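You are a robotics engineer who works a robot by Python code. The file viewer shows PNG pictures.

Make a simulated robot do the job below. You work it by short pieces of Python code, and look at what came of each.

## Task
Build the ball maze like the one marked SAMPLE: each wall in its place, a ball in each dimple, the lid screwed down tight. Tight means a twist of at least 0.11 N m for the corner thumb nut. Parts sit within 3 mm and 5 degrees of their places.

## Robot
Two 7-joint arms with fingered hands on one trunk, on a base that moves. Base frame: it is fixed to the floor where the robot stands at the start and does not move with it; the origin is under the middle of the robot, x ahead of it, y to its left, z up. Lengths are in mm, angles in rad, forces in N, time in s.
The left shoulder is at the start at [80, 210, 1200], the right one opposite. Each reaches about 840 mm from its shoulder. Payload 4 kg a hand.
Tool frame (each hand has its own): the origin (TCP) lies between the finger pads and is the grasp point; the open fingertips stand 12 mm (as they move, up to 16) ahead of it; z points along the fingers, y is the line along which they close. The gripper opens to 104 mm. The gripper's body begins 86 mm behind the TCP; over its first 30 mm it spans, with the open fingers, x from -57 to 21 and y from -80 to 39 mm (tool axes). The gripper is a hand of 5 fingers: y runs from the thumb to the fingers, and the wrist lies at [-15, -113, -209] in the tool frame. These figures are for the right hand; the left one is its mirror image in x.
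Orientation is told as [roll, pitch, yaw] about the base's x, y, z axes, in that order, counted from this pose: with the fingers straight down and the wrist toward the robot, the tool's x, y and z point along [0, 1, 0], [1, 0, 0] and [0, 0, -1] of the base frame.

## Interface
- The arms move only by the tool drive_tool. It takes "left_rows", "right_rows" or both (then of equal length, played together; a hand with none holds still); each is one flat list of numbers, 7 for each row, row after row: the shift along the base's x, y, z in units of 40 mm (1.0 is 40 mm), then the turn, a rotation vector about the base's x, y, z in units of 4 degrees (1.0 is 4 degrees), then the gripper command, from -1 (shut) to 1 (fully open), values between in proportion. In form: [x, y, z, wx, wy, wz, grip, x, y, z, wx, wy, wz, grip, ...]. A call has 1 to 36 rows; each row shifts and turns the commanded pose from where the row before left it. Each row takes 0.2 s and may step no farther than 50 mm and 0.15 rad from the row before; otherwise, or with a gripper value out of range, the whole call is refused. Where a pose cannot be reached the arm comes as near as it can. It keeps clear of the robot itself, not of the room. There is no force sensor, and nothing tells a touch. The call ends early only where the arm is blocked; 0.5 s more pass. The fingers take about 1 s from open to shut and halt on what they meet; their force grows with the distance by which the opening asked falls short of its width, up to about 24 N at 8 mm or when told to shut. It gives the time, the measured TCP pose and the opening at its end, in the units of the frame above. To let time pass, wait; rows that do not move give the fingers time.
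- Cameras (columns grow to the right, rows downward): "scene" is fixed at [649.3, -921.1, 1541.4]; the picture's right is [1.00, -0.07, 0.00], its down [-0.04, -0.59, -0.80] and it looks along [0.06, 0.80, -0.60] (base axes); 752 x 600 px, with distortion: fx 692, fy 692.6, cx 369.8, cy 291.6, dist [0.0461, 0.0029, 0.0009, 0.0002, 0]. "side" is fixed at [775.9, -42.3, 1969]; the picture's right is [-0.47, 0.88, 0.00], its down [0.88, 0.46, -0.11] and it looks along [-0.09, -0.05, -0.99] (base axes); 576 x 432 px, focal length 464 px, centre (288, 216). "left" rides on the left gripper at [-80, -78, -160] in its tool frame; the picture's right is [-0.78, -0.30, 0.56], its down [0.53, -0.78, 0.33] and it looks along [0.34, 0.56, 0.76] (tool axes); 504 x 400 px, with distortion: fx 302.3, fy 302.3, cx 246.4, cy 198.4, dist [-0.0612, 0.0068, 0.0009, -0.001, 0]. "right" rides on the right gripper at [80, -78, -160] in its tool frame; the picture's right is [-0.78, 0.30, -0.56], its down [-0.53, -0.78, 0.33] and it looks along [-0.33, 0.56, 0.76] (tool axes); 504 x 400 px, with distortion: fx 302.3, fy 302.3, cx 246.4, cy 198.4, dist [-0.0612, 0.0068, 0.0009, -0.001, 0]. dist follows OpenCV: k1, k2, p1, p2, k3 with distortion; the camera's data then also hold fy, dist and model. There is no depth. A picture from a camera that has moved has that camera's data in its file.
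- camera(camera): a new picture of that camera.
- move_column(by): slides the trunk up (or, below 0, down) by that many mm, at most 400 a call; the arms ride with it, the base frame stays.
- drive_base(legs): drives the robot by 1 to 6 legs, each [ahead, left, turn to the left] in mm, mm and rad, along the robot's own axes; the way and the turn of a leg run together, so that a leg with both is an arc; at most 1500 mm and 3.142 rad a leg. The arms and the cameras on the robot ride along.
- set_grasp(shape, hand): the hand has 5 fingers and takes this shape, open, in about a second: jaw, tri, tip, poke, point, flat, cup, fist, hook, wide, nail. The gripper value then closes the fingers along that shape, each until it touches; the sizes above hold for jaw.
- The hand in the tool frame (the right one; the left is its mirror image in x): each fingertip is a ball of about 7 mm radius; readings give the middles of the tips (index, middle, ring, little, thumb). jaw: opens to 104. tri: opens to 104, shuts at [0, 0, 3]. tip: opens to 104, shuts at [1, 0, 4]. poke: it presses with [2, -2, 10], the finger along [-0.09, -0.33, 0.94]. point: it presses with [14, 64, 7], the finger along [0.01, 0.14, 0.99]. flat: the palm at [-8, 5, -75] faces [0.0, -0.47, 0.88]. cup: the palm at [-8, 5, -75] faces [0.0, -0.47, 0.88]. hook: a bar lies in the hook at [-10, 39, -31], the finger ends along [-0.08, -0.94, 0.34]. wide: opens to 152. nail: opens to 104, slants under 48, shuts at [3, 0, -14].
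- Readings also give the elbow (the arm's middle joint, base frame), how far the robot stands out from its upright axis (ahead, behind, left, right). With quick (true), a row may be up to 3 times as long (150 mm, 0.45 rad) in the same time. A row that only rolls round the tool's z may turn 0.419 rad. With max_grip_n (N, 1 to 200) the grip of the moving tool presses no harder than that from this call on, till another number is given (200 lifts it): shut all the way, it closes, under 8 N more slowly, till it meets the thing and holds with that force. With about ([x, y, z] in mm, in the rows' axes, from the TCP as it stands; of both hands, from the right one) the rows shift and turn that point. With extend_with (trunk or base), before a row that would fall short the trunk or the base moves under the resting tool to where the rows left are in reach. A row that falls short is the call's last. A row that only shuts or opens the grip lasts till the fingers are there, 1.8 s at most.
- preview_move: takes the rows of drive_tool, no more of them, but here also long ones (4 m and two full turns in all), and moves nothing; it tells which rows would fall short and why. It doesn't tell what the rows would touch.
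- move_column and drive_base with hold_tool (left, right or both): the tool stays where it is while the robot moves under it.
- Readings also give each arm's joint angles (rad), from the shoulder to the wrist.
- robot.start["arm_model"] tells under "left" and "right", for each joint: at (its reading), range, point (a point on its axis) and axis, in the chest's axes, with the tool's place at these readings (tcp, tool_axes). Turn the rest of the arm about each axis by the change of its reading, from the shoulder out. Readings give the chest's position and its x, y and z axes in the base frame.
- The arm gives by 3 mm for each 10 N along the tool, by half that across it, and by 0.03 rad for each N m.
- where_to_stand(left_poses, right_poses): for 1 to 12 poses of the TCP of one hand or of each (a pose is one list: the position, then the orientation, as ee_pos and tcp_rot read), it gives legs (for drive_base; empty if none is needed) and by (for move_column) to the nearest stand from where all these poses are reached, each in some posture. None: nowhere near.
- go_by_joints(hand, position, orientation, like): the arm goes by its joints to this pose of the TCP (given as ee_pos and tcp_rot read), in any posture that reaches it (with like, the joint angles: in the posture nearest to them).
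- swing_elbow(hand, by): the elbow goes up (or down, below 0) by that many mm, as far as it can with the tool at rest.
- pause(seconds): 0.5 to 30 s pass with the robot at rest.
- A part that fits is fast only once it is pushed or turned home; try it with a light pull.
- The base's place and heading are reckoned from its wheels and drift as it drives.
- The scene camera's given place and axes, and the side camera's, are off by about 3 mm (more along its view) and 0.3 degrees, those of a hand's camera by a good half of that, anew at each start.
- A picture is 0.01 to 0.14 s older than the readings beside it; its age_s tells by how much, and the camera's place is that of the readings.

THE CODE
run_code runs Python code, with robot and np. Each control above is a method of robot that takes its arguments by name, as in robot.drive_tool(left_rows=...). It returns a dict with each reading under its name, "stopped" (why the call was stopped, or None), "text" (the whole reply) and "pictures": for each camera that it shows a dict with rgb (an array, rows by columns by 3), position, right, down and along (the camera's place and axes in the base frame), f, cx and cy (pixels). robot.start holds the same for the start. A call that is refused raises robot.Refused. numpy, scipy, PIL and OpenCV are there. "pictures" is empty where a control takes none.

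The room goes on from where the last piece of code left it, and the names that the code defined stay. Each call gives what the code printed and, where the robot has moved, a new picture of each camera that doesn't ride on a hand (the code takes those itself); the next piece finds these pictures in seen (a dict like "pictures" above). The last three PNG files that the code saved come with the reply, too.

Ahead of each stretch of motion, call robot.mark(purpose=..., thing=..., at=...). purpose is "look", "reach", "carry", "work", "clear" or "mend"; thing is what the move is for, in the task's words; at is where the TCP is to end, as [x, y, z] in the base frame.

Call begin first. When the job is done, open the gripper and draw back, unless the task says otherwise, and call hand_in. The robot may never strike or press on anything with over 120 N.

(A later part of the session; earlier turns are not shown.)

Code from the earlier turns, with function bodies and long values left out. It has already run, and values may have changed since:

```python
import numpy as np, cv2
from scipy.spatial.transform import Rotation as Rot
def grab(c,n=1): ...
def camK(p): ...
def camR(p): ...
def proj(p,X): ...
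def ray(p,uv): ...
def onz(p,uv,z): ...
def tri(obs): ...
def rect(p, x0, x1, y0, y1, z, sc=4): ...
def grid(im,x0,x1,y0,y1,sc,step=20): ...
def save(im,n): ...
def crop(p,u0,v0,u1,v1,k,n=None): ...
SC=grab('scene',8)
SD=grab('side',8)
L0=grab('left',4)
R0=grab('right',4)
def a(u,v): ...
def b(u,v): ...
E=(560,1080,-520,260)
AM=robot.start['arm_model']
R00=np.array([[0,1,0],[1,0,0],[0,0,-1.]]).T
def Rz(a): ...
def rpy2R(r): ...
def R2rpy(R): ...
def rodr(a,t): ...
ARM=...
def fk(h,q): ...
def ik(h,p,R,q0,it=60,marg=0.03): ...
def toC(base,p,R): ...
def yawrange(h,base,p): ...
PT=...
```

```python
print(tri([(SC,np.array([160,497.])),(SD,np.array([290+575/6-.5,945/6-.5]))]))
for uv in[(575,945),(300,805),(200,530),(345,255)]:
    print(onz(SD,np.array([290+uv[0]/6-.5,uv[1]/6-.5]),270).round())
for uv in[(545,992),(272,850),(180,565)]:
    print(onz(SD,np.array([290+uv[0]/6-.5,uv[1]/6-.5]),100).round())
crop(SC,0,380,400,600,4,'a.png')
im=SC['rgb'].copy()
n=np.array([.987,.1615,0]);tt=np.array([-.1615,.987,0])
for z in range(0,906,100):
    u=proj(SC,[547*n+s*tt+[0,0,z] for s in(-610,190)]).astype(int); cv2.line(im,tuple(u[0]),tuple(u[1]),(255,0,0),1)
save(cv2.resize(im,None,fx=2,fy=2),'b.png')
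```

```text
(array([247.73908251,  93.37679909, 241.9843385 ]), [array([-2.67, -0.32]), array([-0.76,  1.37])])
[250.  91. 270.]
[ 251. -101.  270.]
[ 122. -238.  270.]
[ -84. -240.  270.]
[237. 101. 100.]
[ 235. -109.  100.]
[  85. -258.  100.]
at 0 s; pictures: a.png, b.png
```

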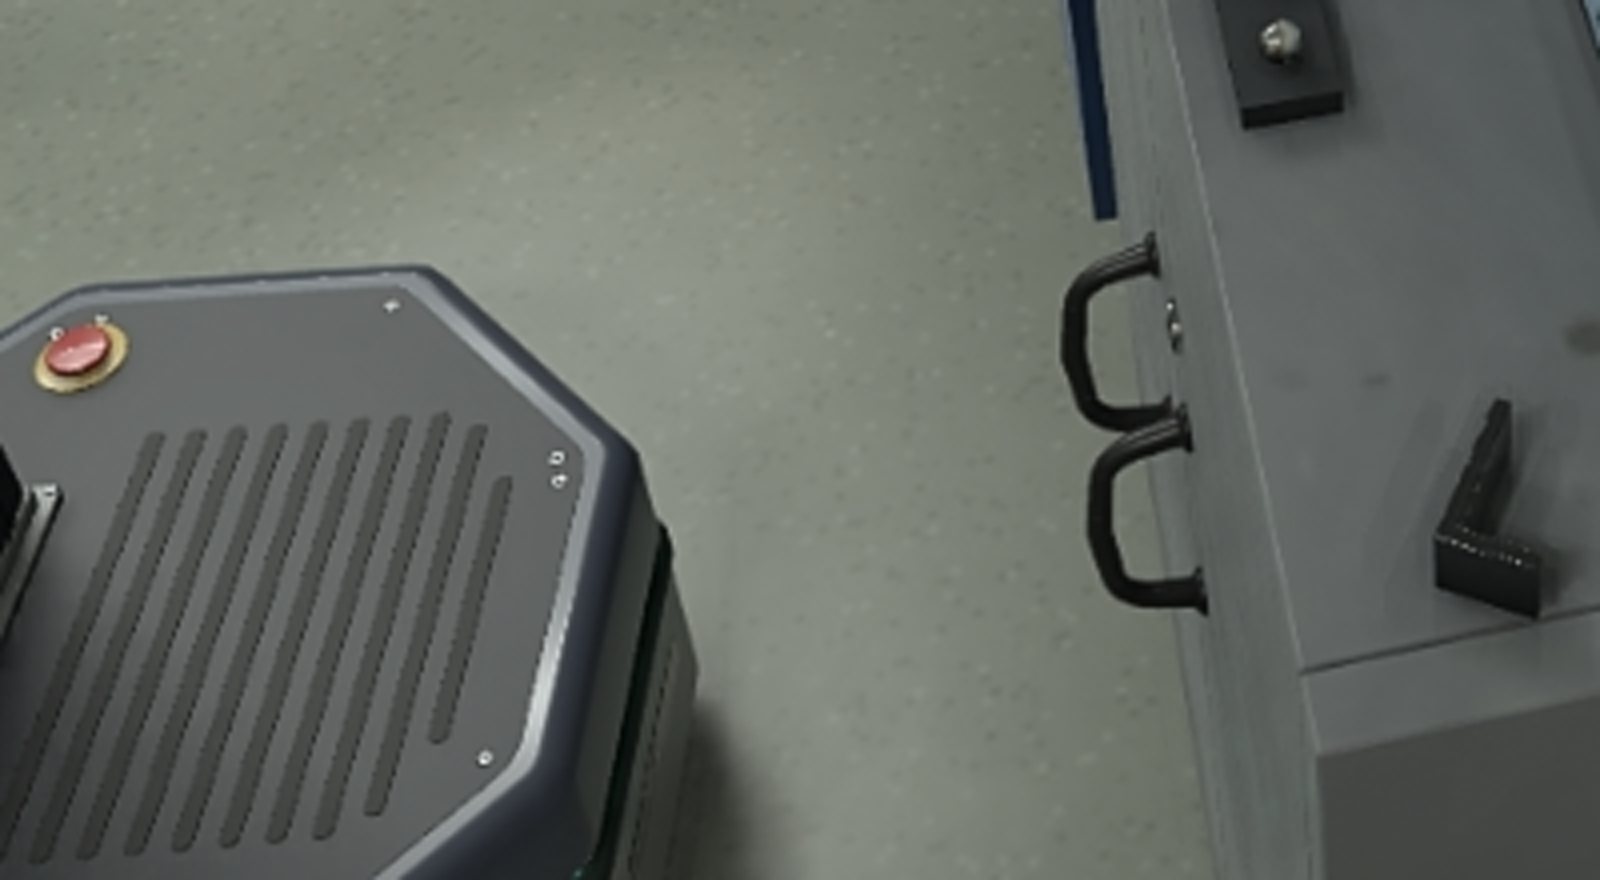

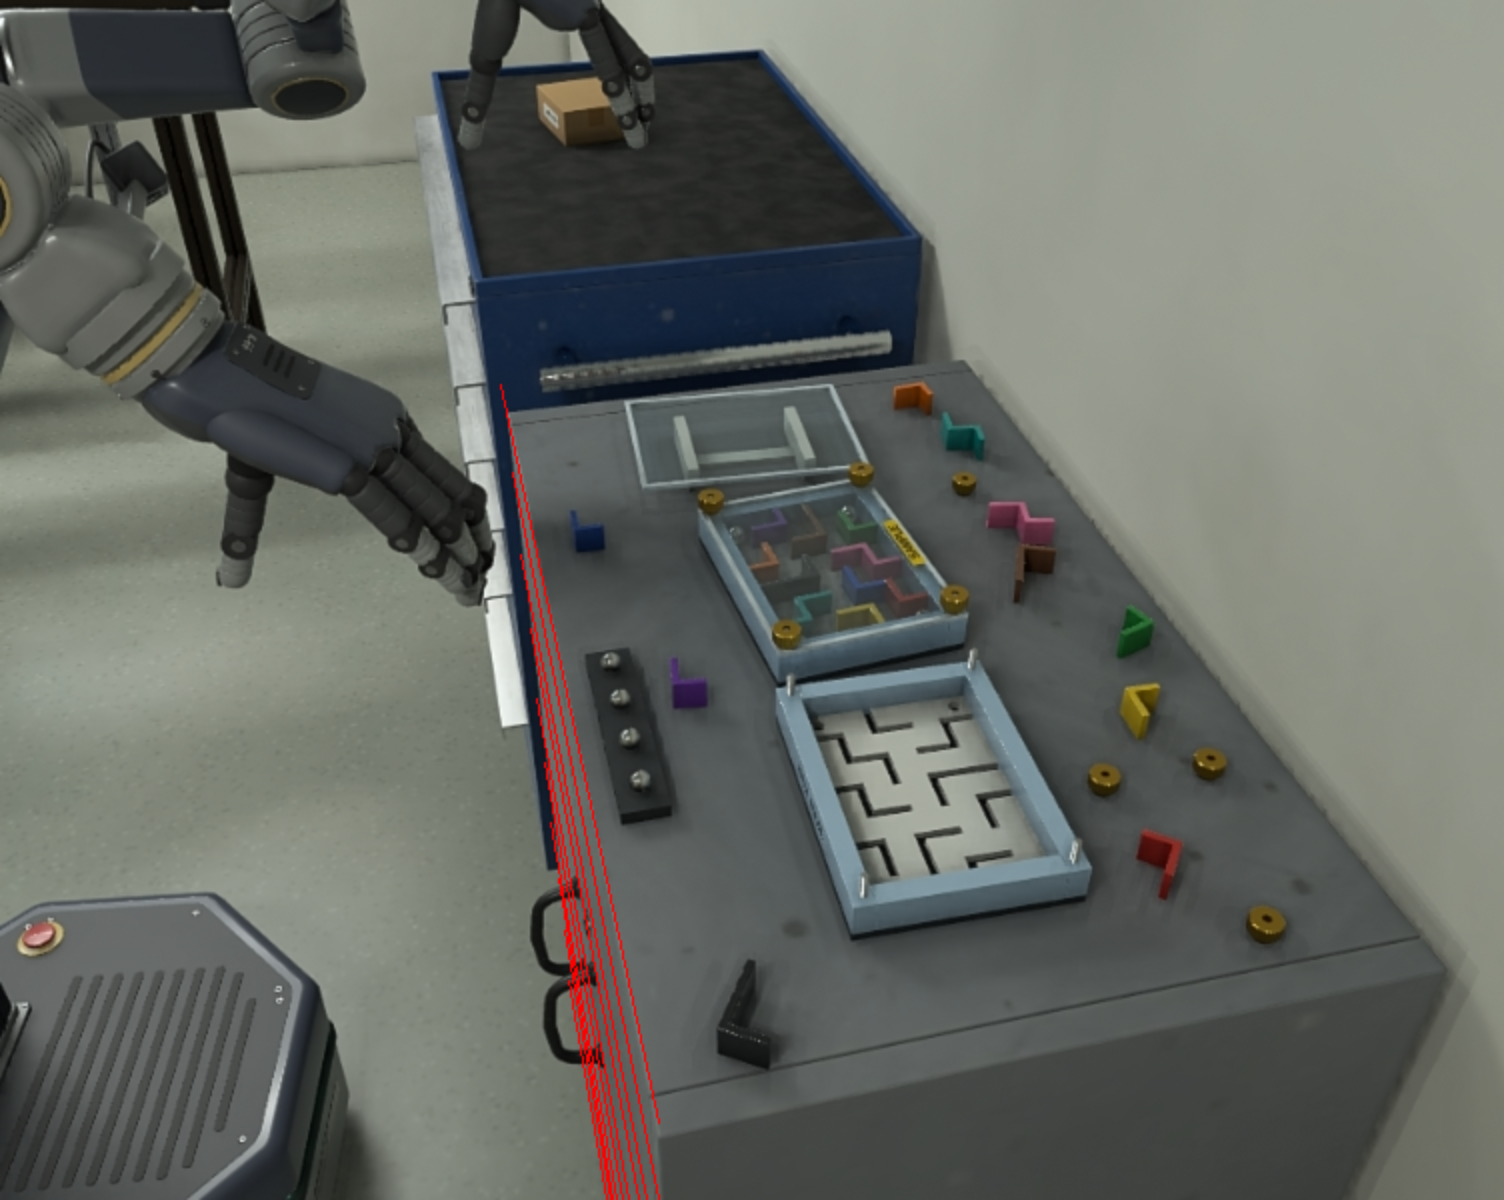

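```python
import time
PT={'pinkP':(780,-315,930),'blueP':(785,-280,930),'tealP':(838,-255,930),'orangeP':(848,-325,930),'purpleP':(838,-365,930),'studFR':(885,-392,950),'studFL':(860,-217,950),'green':(995,-165,925),'yellow':(970,-240,925),'red':(945,-375,925),'black':(680,-470,925),'brown':(930,-80,925),'pink':(945,-20,925),'teal':(915,125,925),'orange':(903,185,925),'blue':(590,-10,925),'nut1':(984,-423,915),'nut3':(998,-294,915),'lid':(728,112,935)}
def stand(nn,t,z,hd=9.3): 
    p=nn*n+t*tt; return (p[0],p[1],hd,z)
for base in[stand(255,-55,1230),stand(255,-55,1280),stand(255,-85,1230),stand(260,-60,1250,20)]:
    print(np.round(base)); print('  ',{k:yawrange('right',base,p) for k,p in PT.items()})
```

```text
[ 261.  -13.    9. 1230.]
   {'pinkP': [-171, 184], 'blueP': [-171, 189], 'tealP': [-171, 169], 'orangeP': [-166, 124], 'purpleP': [-171, 119], 'studFR': [-136, 79], 'studFL': [-156, 144], 'green': [-71, 64], 'yellow': [-91, 69], 'red': [-106, 54], 'black': [-171, 164], 'brown': [-86, 99], 'pink': [-66, 89], 'teal': [-36, 84], 'orange': [-16, 74], 'blue': [-171, 229], 'nut1': [-81, 24], 'nut3': [-76, 44], 'lid': [-126, 199]}
[ 261.  -13.    9. 1280.]
   {'pinkP': [-171, 179], 'blueP': [-171, 184], 'tealP': [-171, 159], 'orangeP': [-161, 114], 'purpleP': [-161, 109], 'studFR': [-131, 74], 'studFL': [-151, 134], 'green': [-66, 59], 'yellow': [-86, 64], 'red': [-96, 49], 'black': [-171, 159], 'brown': [-81, 89], 'pink': [-61, 84], 'teal': [-31, 79], 'orange': [-11, 69], 'blue': [-131, 229], 'nut1': [-71, 19], 'nut3': [-71, 39], 'lid': [-116, 189]}
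[ 265.  -43.    9. 1230.]
   {'pinkP': [-171, 189], 'blueP': [-171, 194], 'tealP': [-171, 179], 'orangeP': [-171, 144], 'purpleP': [-171, 139], 'studFR': [-141, 94], 'studFL': [-156, 154], 'green': [-66, 64], 'yellow': [-91, 74], 'red': [-106, 64], 'black': [-171, 174], 'brown': [-81, 99], 'pink': [-61, 89], 'teal': [-26, 79], 'orange': [-6, 69], 'blue': [-171, 229], 'nut1': [-86, 34], 'nut3': [-76, 54], 'lid': [-106, 179]}
[ 266.  -17.   20. 1250.]
   {'pinkP': [-160, 190], 'blueP': [-160, 195], 'tealP': [-160, 185], 'orangeP': [-160, 165], 'purpleP': [-160, 160], 'studFR': [-155, 95], 'studFL': [-160, 185], 'green': [-90, 80], 'yellow': [-110, 85], 'red': [-120, 65], 'black': [-160, 160], 'brown': [-110, 120], 'pink': [-85, 105], 'teal': [-55, 105], 'orange': [-40, 100], 'blue': [-120, 240], 'nut1': [-95, 35], 'nut3': [-95, 60], 'lid': [-145, 235]}
at 0 s; pictures: none, as the robot has not moved
```

```python
from scipy.spatial.transform import Slerp
ST=dict(robot.start)
LOG=[]
def upd(r):
    global ST
    if 'right_ee_pos' in r: ST=r; LOG.append({k:v for k,v in r.items() if k not in('pictures','text')})
    if r.get('stopped'): print('STOPPED:',r['stopped'])
    return r
def pose(h='right'): return np.array(ST[h+'_ee_pos'],float),rpy2R(ST[h+'_tcp_rot'])
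CMD={h:list(pose(h))+[1.0] for h in('left','right')}
def seg_rows(p0,R0,g0,p1,R1,g1,step=40,rstep=7.5,nmin=1):
    rv=Rot.from_matrix(R1@R0.T).as_rotvec(degrees=True)
    N=max(nmin,int(np.ceil(np.linalg.norm(p1-p0)/step-1e-6)),int(np.ceil(np.linalg.norm(rv)/rstep-1e-6)))
    return [list((p1-p0)/N/40)+list(rv/N/4)+[g0+(g1-g0)*(i+1)/N] for i in range(N)]
flat=lambda rows:[float(x) for r in rows for x in r]
rows=seg_rows(*CMD['left'],np.array([400,310,1170.]),CMD['left'][1],1.0)
r=robot.preview_move(left_rows=flat(rows)); print(r['text'])
for base in[stand(250,-65,1270,22),stand(250,-65,1330,22)]:
    PT.update(ball1=(633,-291,925),ball4=(614,-173,925),purple=(662,-200,925))
    print(np.round(base)); print('  ',{k:yawrange('right',base,p) for k,p in PT.items()})
```

```text
every row is in reach
left fingertips at the last pose, as now bent (base frame): [[458.0, 305.0, 1167.0], [459.0, 322.0, 1166.0], [460.0, 339.0, 1170.0], [457.0, 354.0, 1189.0], [341.0, 311.0, 1168.0]]
[ 257.  -24.   22. 1270.]
   {'pinkP': [-158, 187], 'blueP': [-158, 192], 'tealP': [-158, 182], 'orangeP': [-158, 162], 'purpleP': [-158, 152], 'studFR': [-153, 92], 'studFL': [-158, 182], 'green': [-88, 77], 'yellow': [-103, 77], 'red': [-118, 62], 'black': [-158, 162], 'brown': [-103, 112], 'pink': [-83, 102], 'teal': [-53, 102], 'orange': [-33, 92], 'blue': [-128, 242], 'nut1': [-93, 32], 'nut3': [-93, 57], 'lid': [-143, 232], 'ball1': [-98, 37], 'ball4': [-113, 177], 'purple': [-88, 242]}
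[ 257.  -24.   22. 1330.]
   {'pinkP': [-158, 182], 'blueP': [-158, 187], 'tealP': [-158, 177], 'orangeP': [-158, 132], 'purpleP': [-158, 122], 'studFR': [-143, 82], 'studFL': [-158, 172], 'green': [-78, 67], 'yellow': [-98, 72], 'red': [-108, 52], 'black': [-158, 157], 'brown': [-93, 102], 'pink': [-73, 92], 'teal': [-43, 92], 'orange': [-23, 87], 'blue': [-133, 242], 'nut1': [-83, 22], 'nut3': [-83, 47], 'lid': [-133, 227], 'ball1': [-113, 57], 'ball4': [-123, 182], 'purple': [-98, 242]}
at 0 s; pictures: scene, side
```

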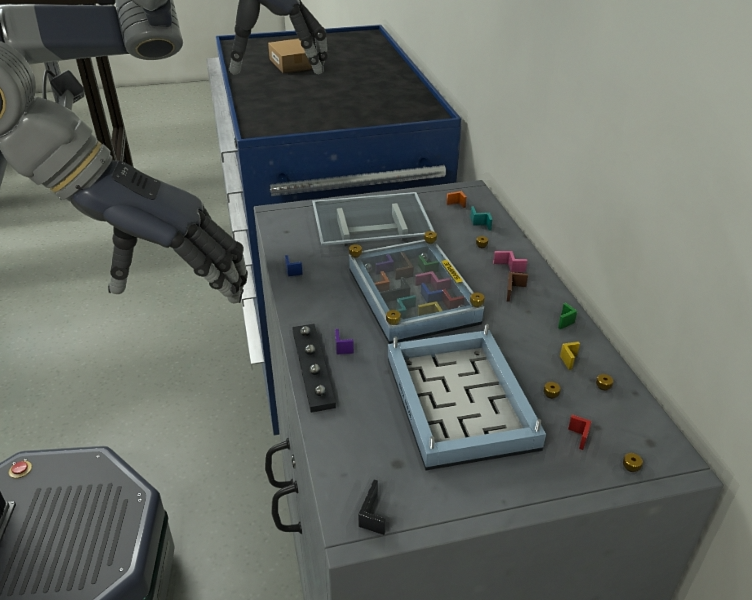

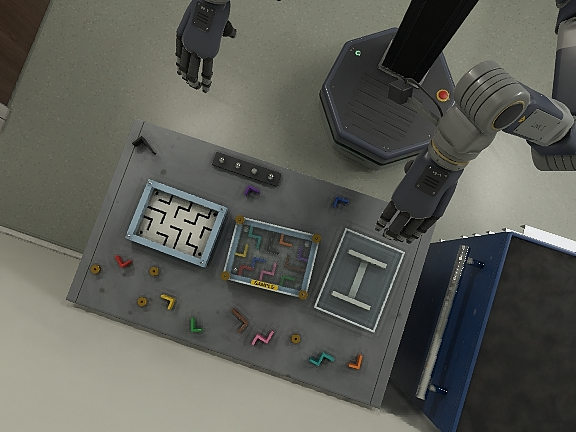

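```python
robot.mark(purpose='clear',thing='left hand out of the work area',at=[400,310,1170])
upd(robot.drive_tool(left_rows=flat(rows)))
robot.mark(purpose='reach',thing='maze walls',at=[842,-143,1128])
r=upd(robot.set_grasp(shape='tip',hand='right')); print(r['right_fingertips'],r['right_grip_width'])
HS=grab('scene',4); HD=grab('side',4); HR=grab('right',4); HP=pose()
r=upd(robot.drive_base(legs=[[252,-73,0.386]])); print(r['text'])
crop(HS,0,60,300,340,5,'a.png')
```

```text
[[-0.2, 58.8, 3.3], [-9.8, -3.1, -45.7], [-24.9, -6.5, -50.1], [-37.0, -9.2, -55.9], [-0.2, -59.9, 2.3]] 98.7
time: 6.3
left_ee_pos: [519.7, 416.8, 1169.9]
left_tcp_rot: [0.0, 0.004, 0.381]
left_grip_width: 103.8
left_shape: jaw
left_fingertips: [[-6.0, 57.6, 3.6], [11.5, 59.3, 3.9], [27.9, 59.9, 0.3], [43.3, 56.9, -18.9], [-0.3, -59.6, 2.9]]
left_joint angles: [1.388, 1.634, -0.805, 1.984, 1.569, -1.716, 0.593]
left_elbow: [187.8, 496.2, 1203.9]
right_ee_pos: [848.8, -147.5, 1129.1]
right_tcp_rot: [0.0, 0.003, 0.381]
right_grip_width: 99.1
right_shape: tip
right_fingertips: [[-0.4, 58.1, 2.5], [-9.6, -3.7, -46.9], [-24.3, -7.0, -54.9], [-36.2, -8.1, -61.0], [-0.6, -60.4, 2.2]]
right_joint angles: [0.824, 1.187, -0.468, 1.73, 0.819, -2.012, 0.188]
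right_elbow: [658.3, -308.4, 1070.0]
trunk travel left (down, up): [-575.0, 265.0]
robot x, y, heading: [263.1, -19.0, 0.38]
stands out: [563.0, 270.0, 575.0, 484.0]
chest position: [266.8, -17.6, 1199.9]
chest axes: [[0.9285, 0.3712, -0.0031], [-0.3712, 0.9285, -0.0001], [0.0028, 0.0012, 1.0]]
at 6 s; pictures: scene, side, a.png
```

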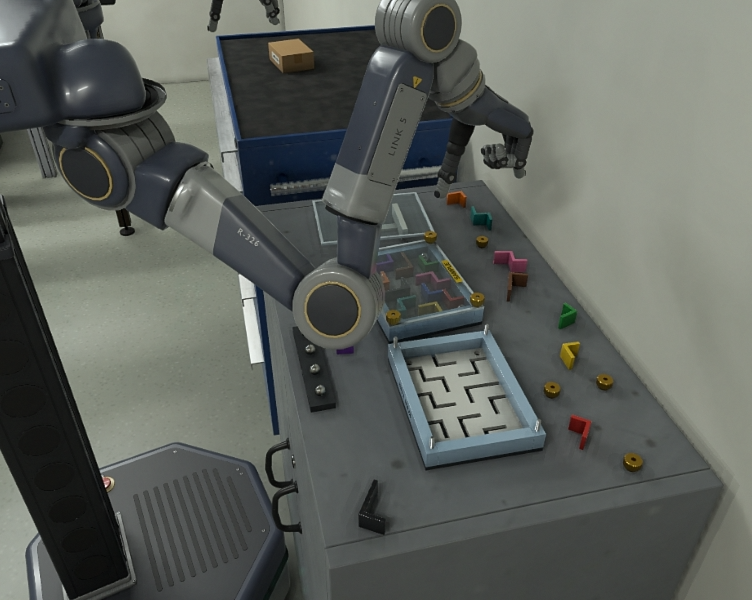

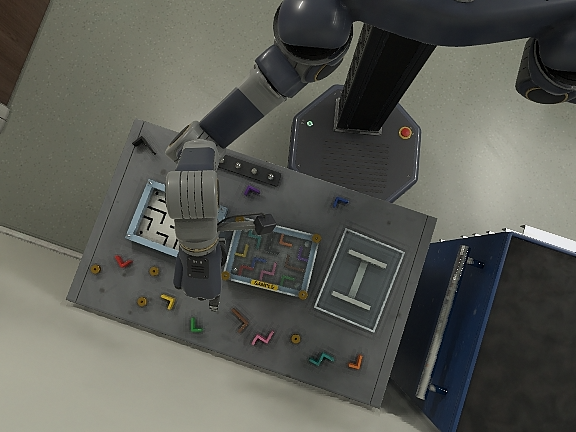

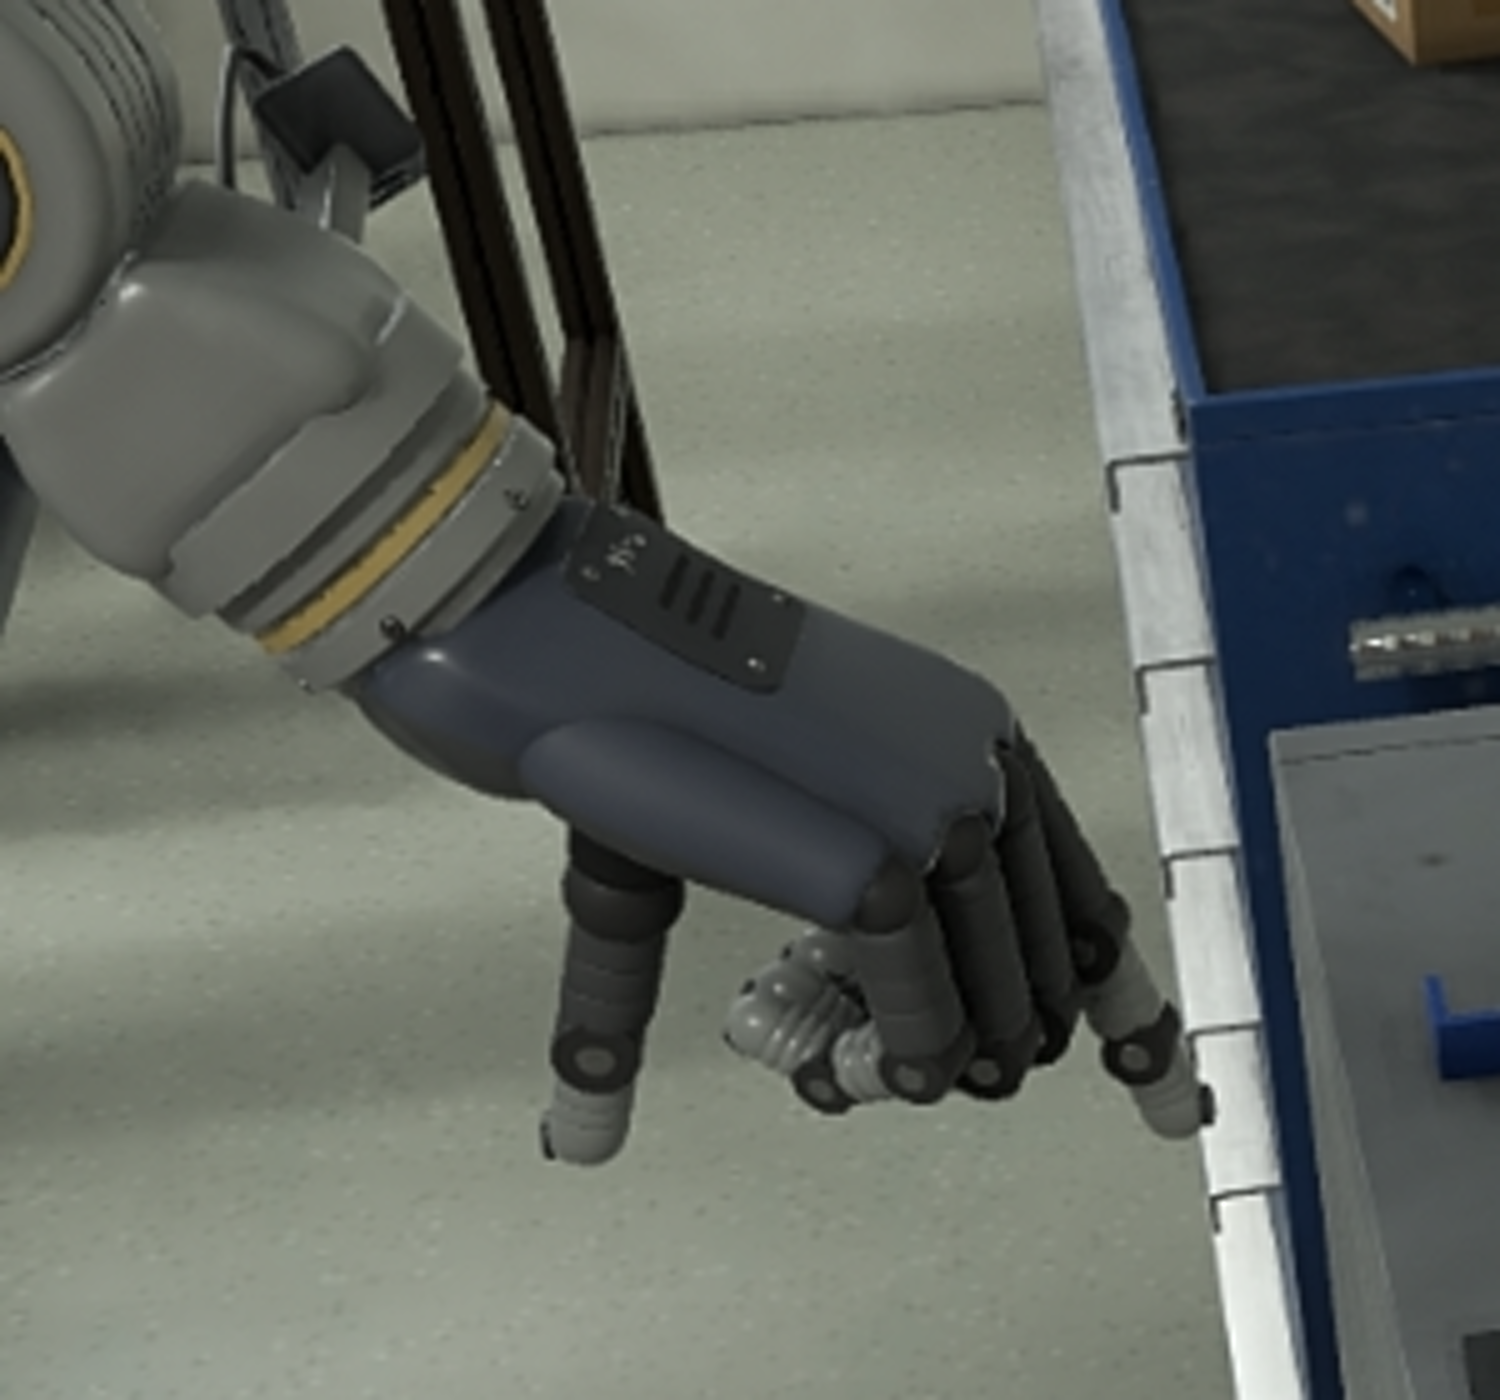

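```python
VIEWS=[]
def look(n=4,tag=''):
    r=robot.camera(camera='right'); p=grab('right',n)
    p['tcp'],p['R']=pose(); p['tips']=np.array(ST['right_fingertips']); p['w']=ST['right_grip_width']; p['tag']=tag; p['q']=ST['right_joint angles']
    VIEWS.append(p); return p
r=robot.camera(camera='right'); print(r.keys())
v=look(6,'start')
print(v['R'].T@(v['position']-v['tcp']), camR(v)@v['R'])
print(HP[1].T@(HR['position']-HP[0]), camR(HR)@HP[1])
crop(v,0,0,504,400,3,'a.png')
S1=grab('scene',4); crop(S1,400,60,580,220,8,'b.png')
D1=grab('side',4); crop(D1,140,160,300,330,8,'c.png')
```

```text
dict_keys(['stopped', 'text', 'taken', 'pictures'])
[  79.10709653  -77.48170888 -158.46826833] [[-0.77667813  0.29423035 -0.55695564]
 [-0.53301974 -0.77815434  0.33221345]
 [-0.33565016  0.55489127  0.76120604]]
[  77.06127706  -77.30090737 -161.82286396] [[-0.77653009  0.29756272 -0.55538945]
 [-0.53495343 -0.77708058  0.33161815]
 [-0.33290516  0.55461897  0.76260865]]
at 6 s; pictures: a.png, b.png, c.png
```

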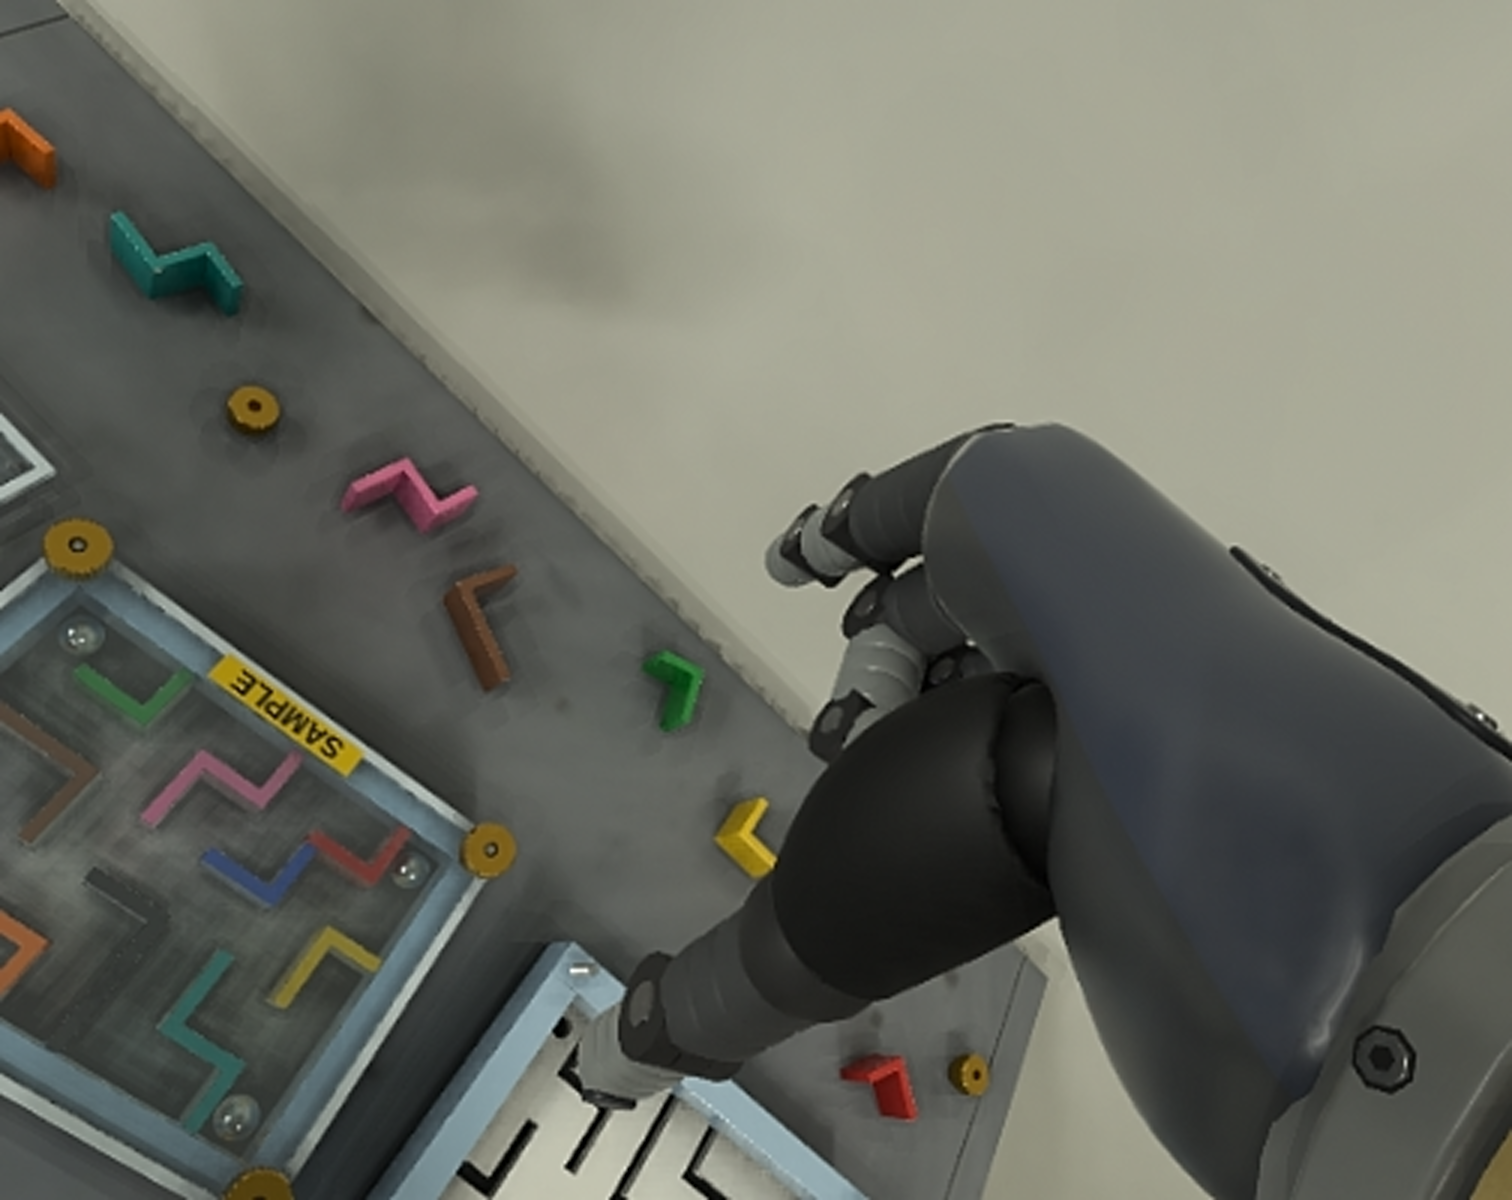

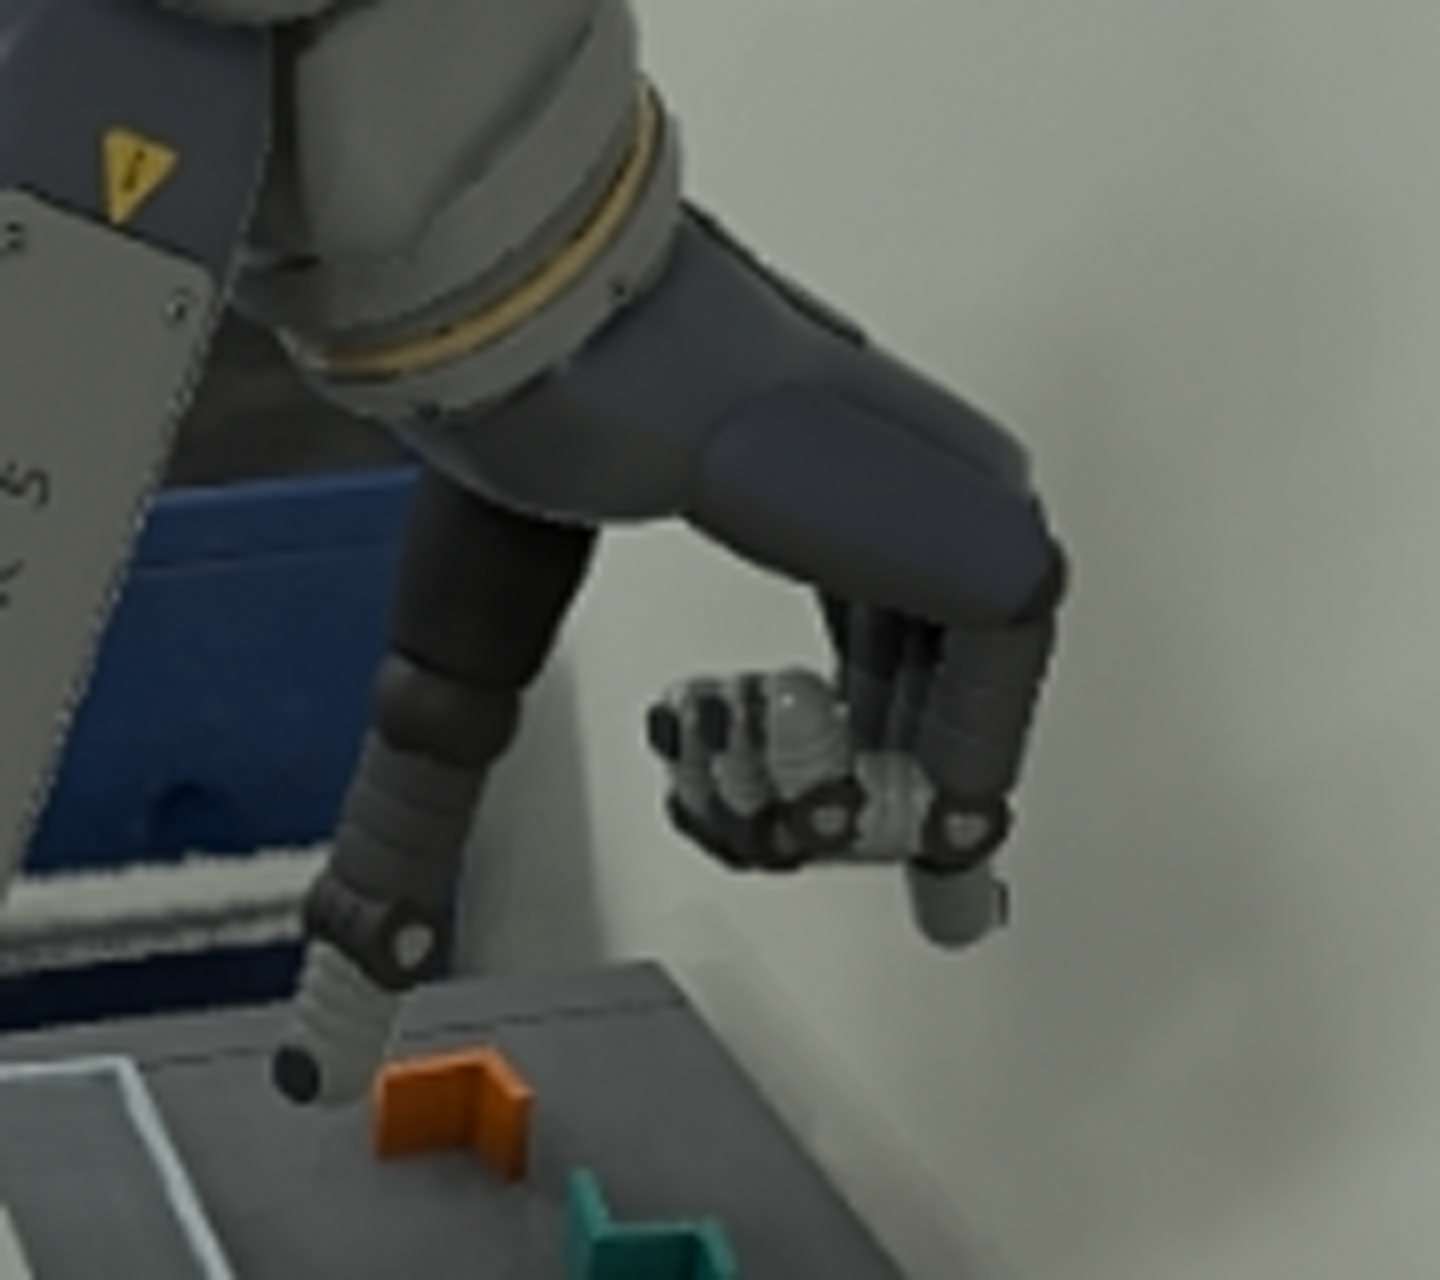

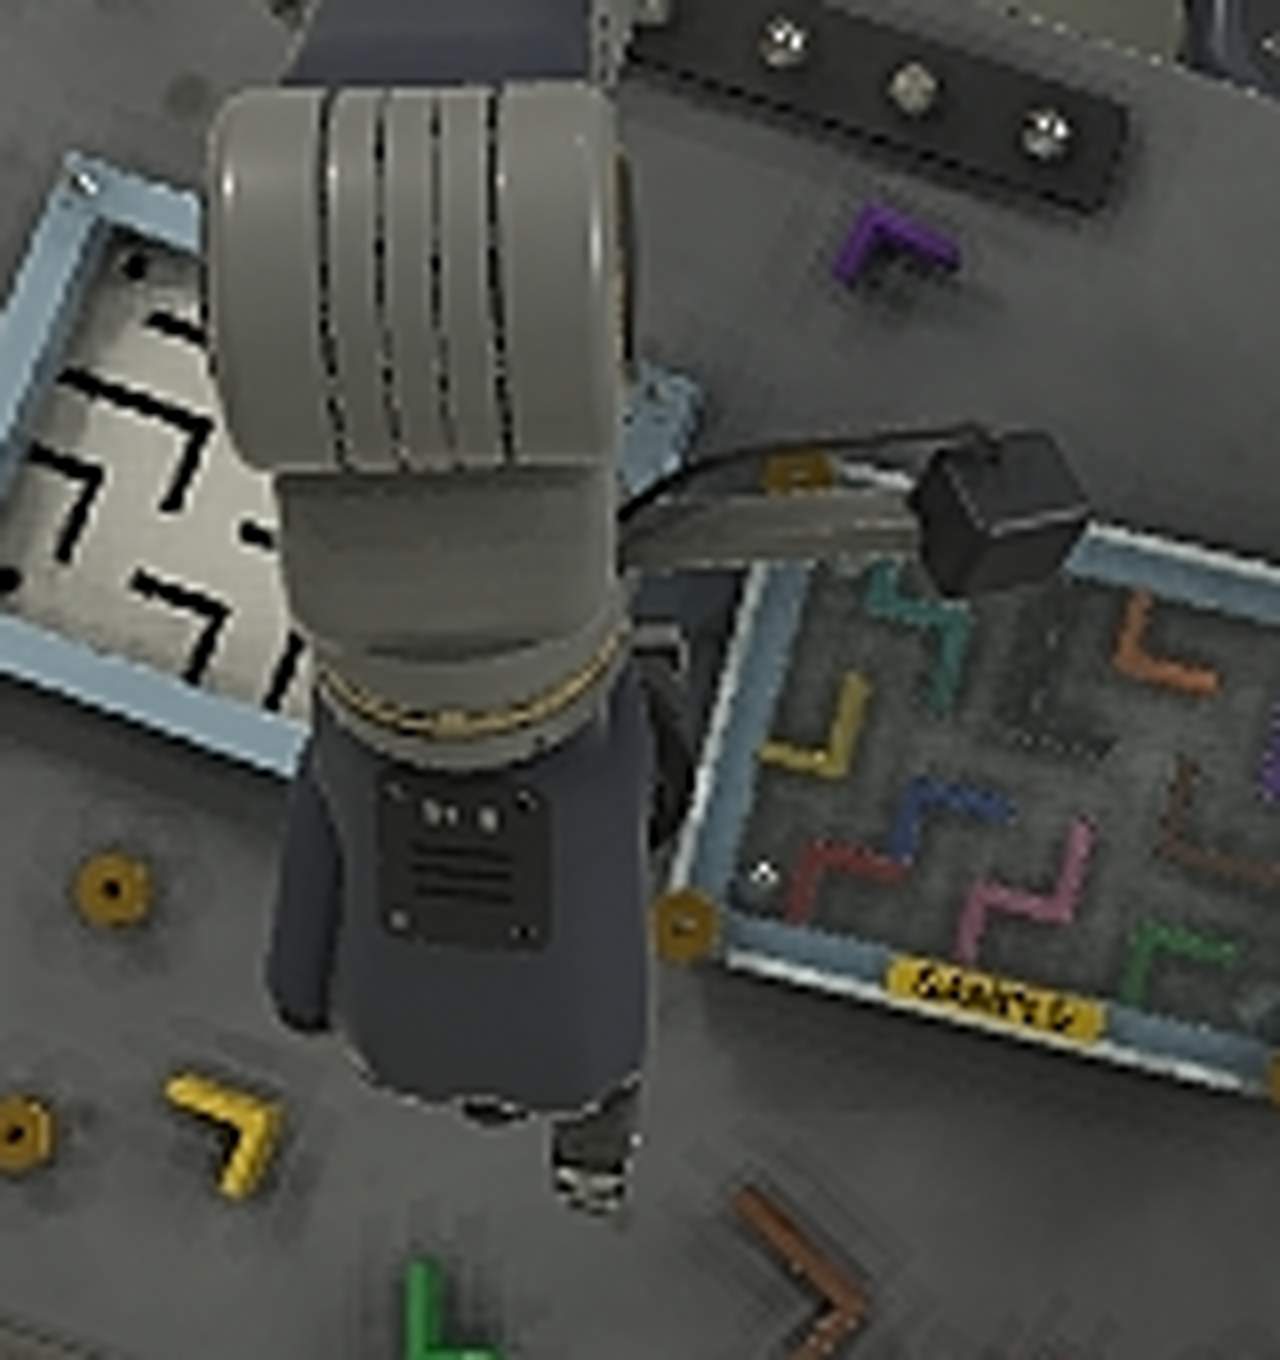

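```python
for i in range(3):
    r=robot.camera(camera='right'); p=r['pictures']['right']; print(r['text'],r['taken'],p['position'],p['along'],p['age_s'])
p=robot.start['pictures']['right']; P0=np.array(robot.start['right_ee_pos']); R0_=rpy2R(robot.start['right_tcp_rot'])
print(R0_.T@(p['position']-P0), R0['position'], p['position'], HR['position'], HP[0])
p=robot.start['pictures']['left']; P0=np.array(robot.start['left_ee_pos']); R0_=rpy2R(robot.start['left_tcp_rot'])
print(R0_.T@(p['position']-P0))
for l in LOG: print(l['right_ee_pos'],l['right_tcp_rot'],l['right_joint angles'],l['robot x, y, heading'],l['chest position'])
print(seen.keys())
```

```text
taken  [ 747.9 -102.7 1287.8] [ 0.6378 -0.1061 -0.7629] 0.112
taken  [ 747.9 -102.7 1287.8] [ 0.6378 -0.1061 -0.7629] 0.112
taken  [ 747.9 -102.7 1287.8] [ 0.6378 -0.1061 -0.7629] 0.112
[  79.28416674  -77.20140761 -160.96671571] [ 417.1 -258.8 1289. ] [ 417.1 -258.8 1289. ] [ 417.8 -258.4 1289.1] [ 494.7 -335.7 1127.2]
[ -81.54193638  -76.9594169  -159.10707326]
[494.9, -335.8, 1127.1] [-0.001, 0.002, -0.001] [0.824, 1.187, -0.468, 1.73, 0.819, -2.014, 0.188] [-3.1, -0.2, -0.003] [2.7, 0.0, 1200.7]
[494.7, -335.7, 1127.2] [-0.001, 0.002, -0.001] [0.824, 1.187, -0.468, 1.731, 0.819, -2.014, 0.188] [-3.1, -0.2, -0.003] [2.6, 0.1, 1200.7]
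[848.8, -147.5, 1129.1] [0.0, 0.003, 0.381] [0.824, 1.187, -0.468, 1.73, 0.819, -2.012, 0.188] [263.1, -19.0, 0.38] [266.8, -17.6, 1199.9]
dict_keys(['scene', 'side'])
at 6 s; pictures: none, as the robot has not moved
```

```python
def c3(u,v): return np.array([u/3-.5,v/3-.5])
for k,uv,X in[('nut4',(254,406),(909.4,45.8,921.5)),('sn3',(78,545),(816.2,14.6,955)),('sn2',(490,849),(858,-154.4,954.6)),('nut1',(974,1074),(984.4,-422.8,919.4))]:
    print(k,onz(v,c3(*uv),X[2]).round(1),X)
E=(680,1020,-200,160)
save(grid(rect(v,*E,933,4),*E,4,20),'a.png')
```

```text
nut4 [910.5  43.1 921.5] (909.4, 45.8, 921.5)
sn3 [817.8  12.1 955. ] (816.2, 14.6, 955)
sn2 [ 857.9 -154.1  954.6] (858, -154.4, 954.6)
nut1 [ 981.8 -422.1  919.4] (984.4, -422.8, 919.4)
at 6 s; pictures: a.png
```

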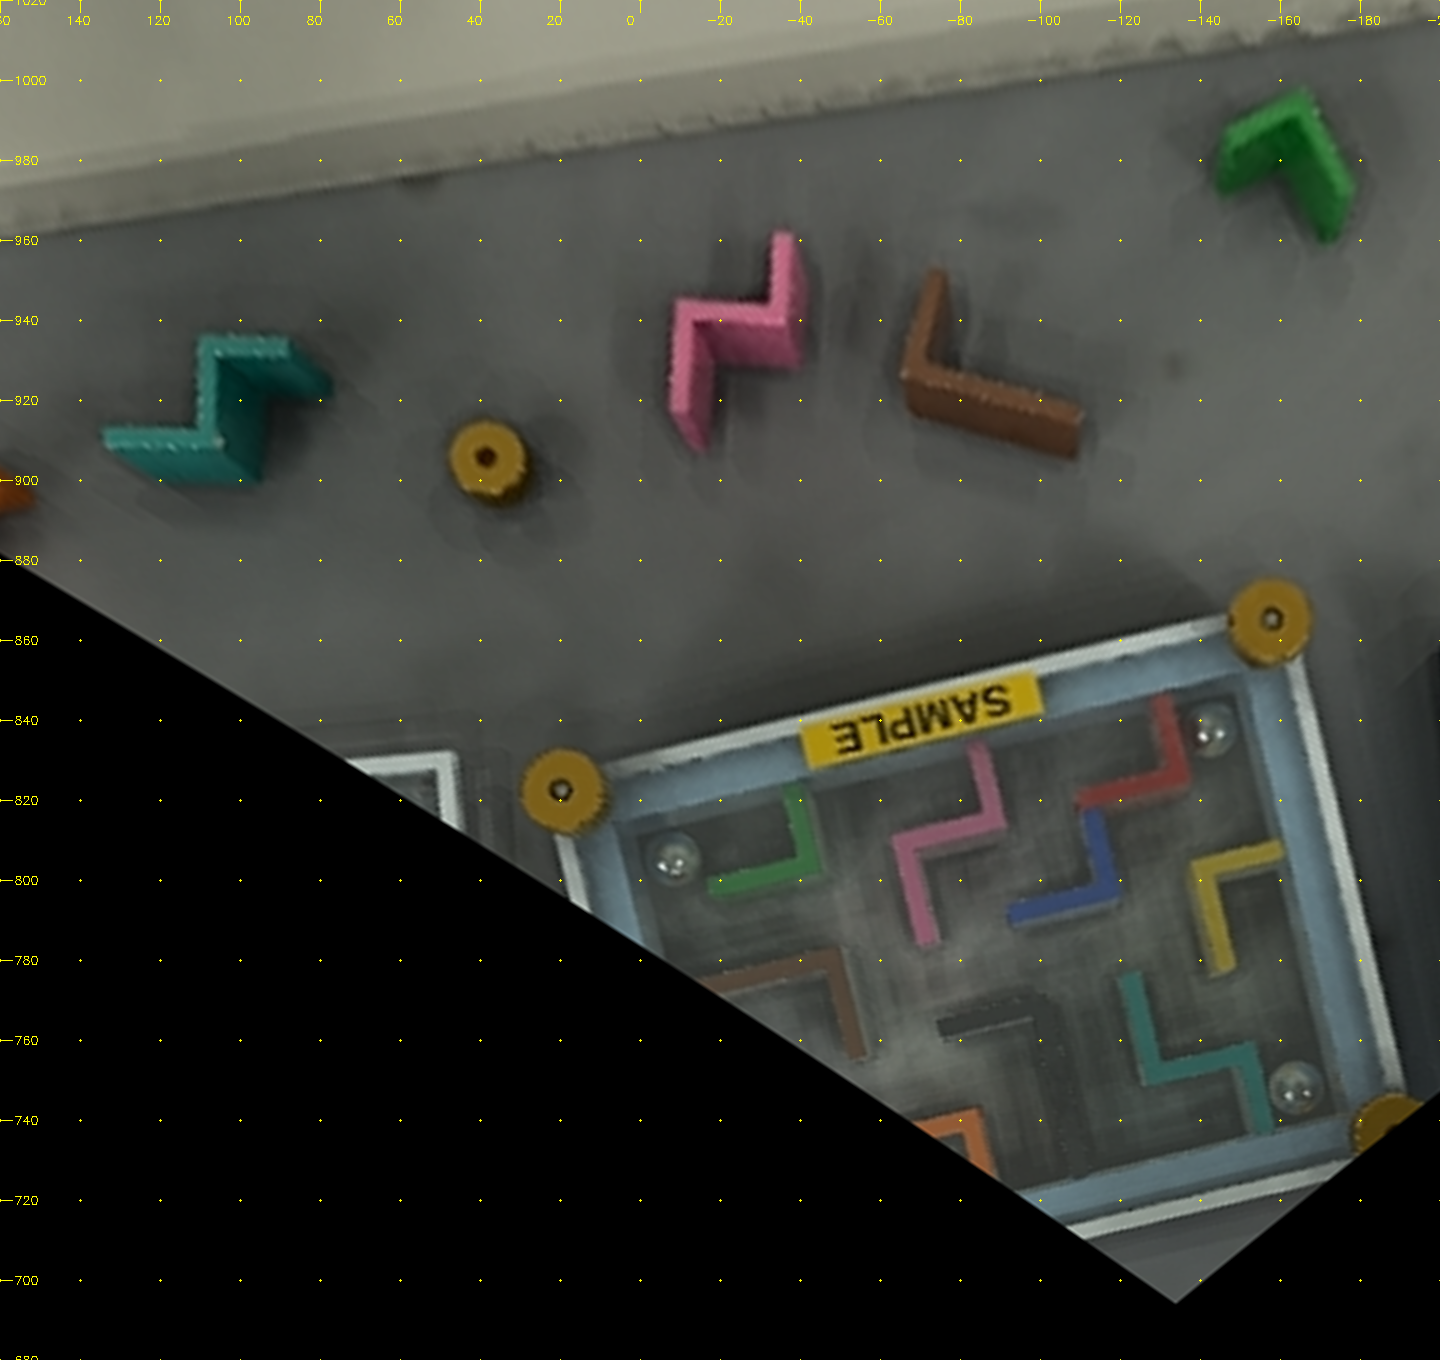

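```python
MC=np.array([80,-78,-160.])
MR=camR(dict(right=[-0.7766,0.2965,-0.5558],down=[-0.5338,-0.7778,0.3318],along=[-0.3340,0.5545,0.7622]))
def campose():
    p=robot.camera(camera='right')['pictures']['right']
    R=camR(p).T@MR; return np.array(p['position'])-R@MC,R
def G(w): return float(np.clip(-1+2*w/104,-1,1))
def yawof(R): return np.degrees(np.arctan2(R[1,1],R[0,1]))
def report():
    p,R=pose(); pc,Rc=campose()
    print('t',ST['time'],'tcp',p,np.degrees(R2rpy(R)).round(2),'| cam',pc.round(1),np.degrees(R2rpy(Rc)).round(2),'| cmd',CMD['right'][0].round(1),np.degrees(R2rpy(CMD['right'][1])).round(2),'\n  w',ST['right_grip_width'],'tips',ST['right_fingertips'][0],ST['right_fingertips'][4],'elbow',ST['right_elbow'],'q',ST['right_joint angles'],'chest z',ST['chest position'][2])
def path_rows(wps,h='right'):
    p,R,g=CMD[h]; rows=[]
    for w in wps:
        p1=np.array(w.get('p',p),float);R1=w.get('R',R);g1=w.get('g',g)
        rows+=seg_rows(p,R,g,p1,R1,g1,w.get('step',40),w.get('rstep',7.5),w.get('n',1)); p,R,g=p1,R1,g1
    return rows,[p,R,g]
def go(wps,h='right',check=True,**kw):
    rows,end=path_rows(wps,h)
    if check and len(rows)<=36:
        t=robot.preview_move(**{h+'_rows':flat(rows)})['text']
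        if not t.startswith('every row is in reach'): print(t); raise RuntimeError('not in reach')
    for i in range(0,len(rows),36):
        r=upd(robot.drive_tool(**{h+'_rows':flat(rows[i:i+36])},**kw))
        if r['stopped']: print(r['text']); raise RuntimeError('stopped')
    CMD[h]=end; return r
def TR(yaw,tilt=0,pitch=0): return Rz(yaw)@R00@Rot.from_euler('yx',[tilt,pitch],degrees=True).as_matrix()
robot.mark(purpose='reach',thing='brown wall',at=[924,-82,922])
upd(robot.move_column(by=110,hold_tool='right'))
CMD['right']=list(campose())+[1.0]; report()
v=look(4,'col')
go([dict(p=[924,-82,985],R=TR(-17),g=G(22))]); report()
v=look(4,'brown pre'); crop(v,0,0,504,400,3,'a.png')
```

```text
t 8.6 tcp [ 848.4 -147.8 1128.8] [-0.    0.11 21.83] | cam [ 850.1 -148.6 1127. ] [-1.100e-01  1.000e-02  2.185e+01] | cmd [ 850.1 -148.6 1127. ] [-1.100e-01  1.000e-02  2.185e+01] 
  w 99.1 tips [-0.4, 58.1, 2.5] [-0.6, -60.4, 2.2] elbow [591.9, -302.4, 1098.9] q [0.916, 0.848, -0.611, 1.836, 0.658, -1.801, 0.08] chest z 1309.5
t 10.9 tcp [920.1 -78.6 987.6] [  0.    -0.29 -16.96] | cam [921.  -80.8 986.6] [  0.04  -0.2  -16.85] | cmd [924. -82. 985.] [  0.   0. -17.] 
  w 22.5 tips [0.2, 17.3, 3.3] [0.5, -18.3, 3.5] elbow [591.3, -235.6, 1071.1] q [0.576, 0.7, -0.773, 1.447, -0.003, -1.524, 0.853] chest z 1309.1
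at 11 s; pictures: scene, side, a.png
```

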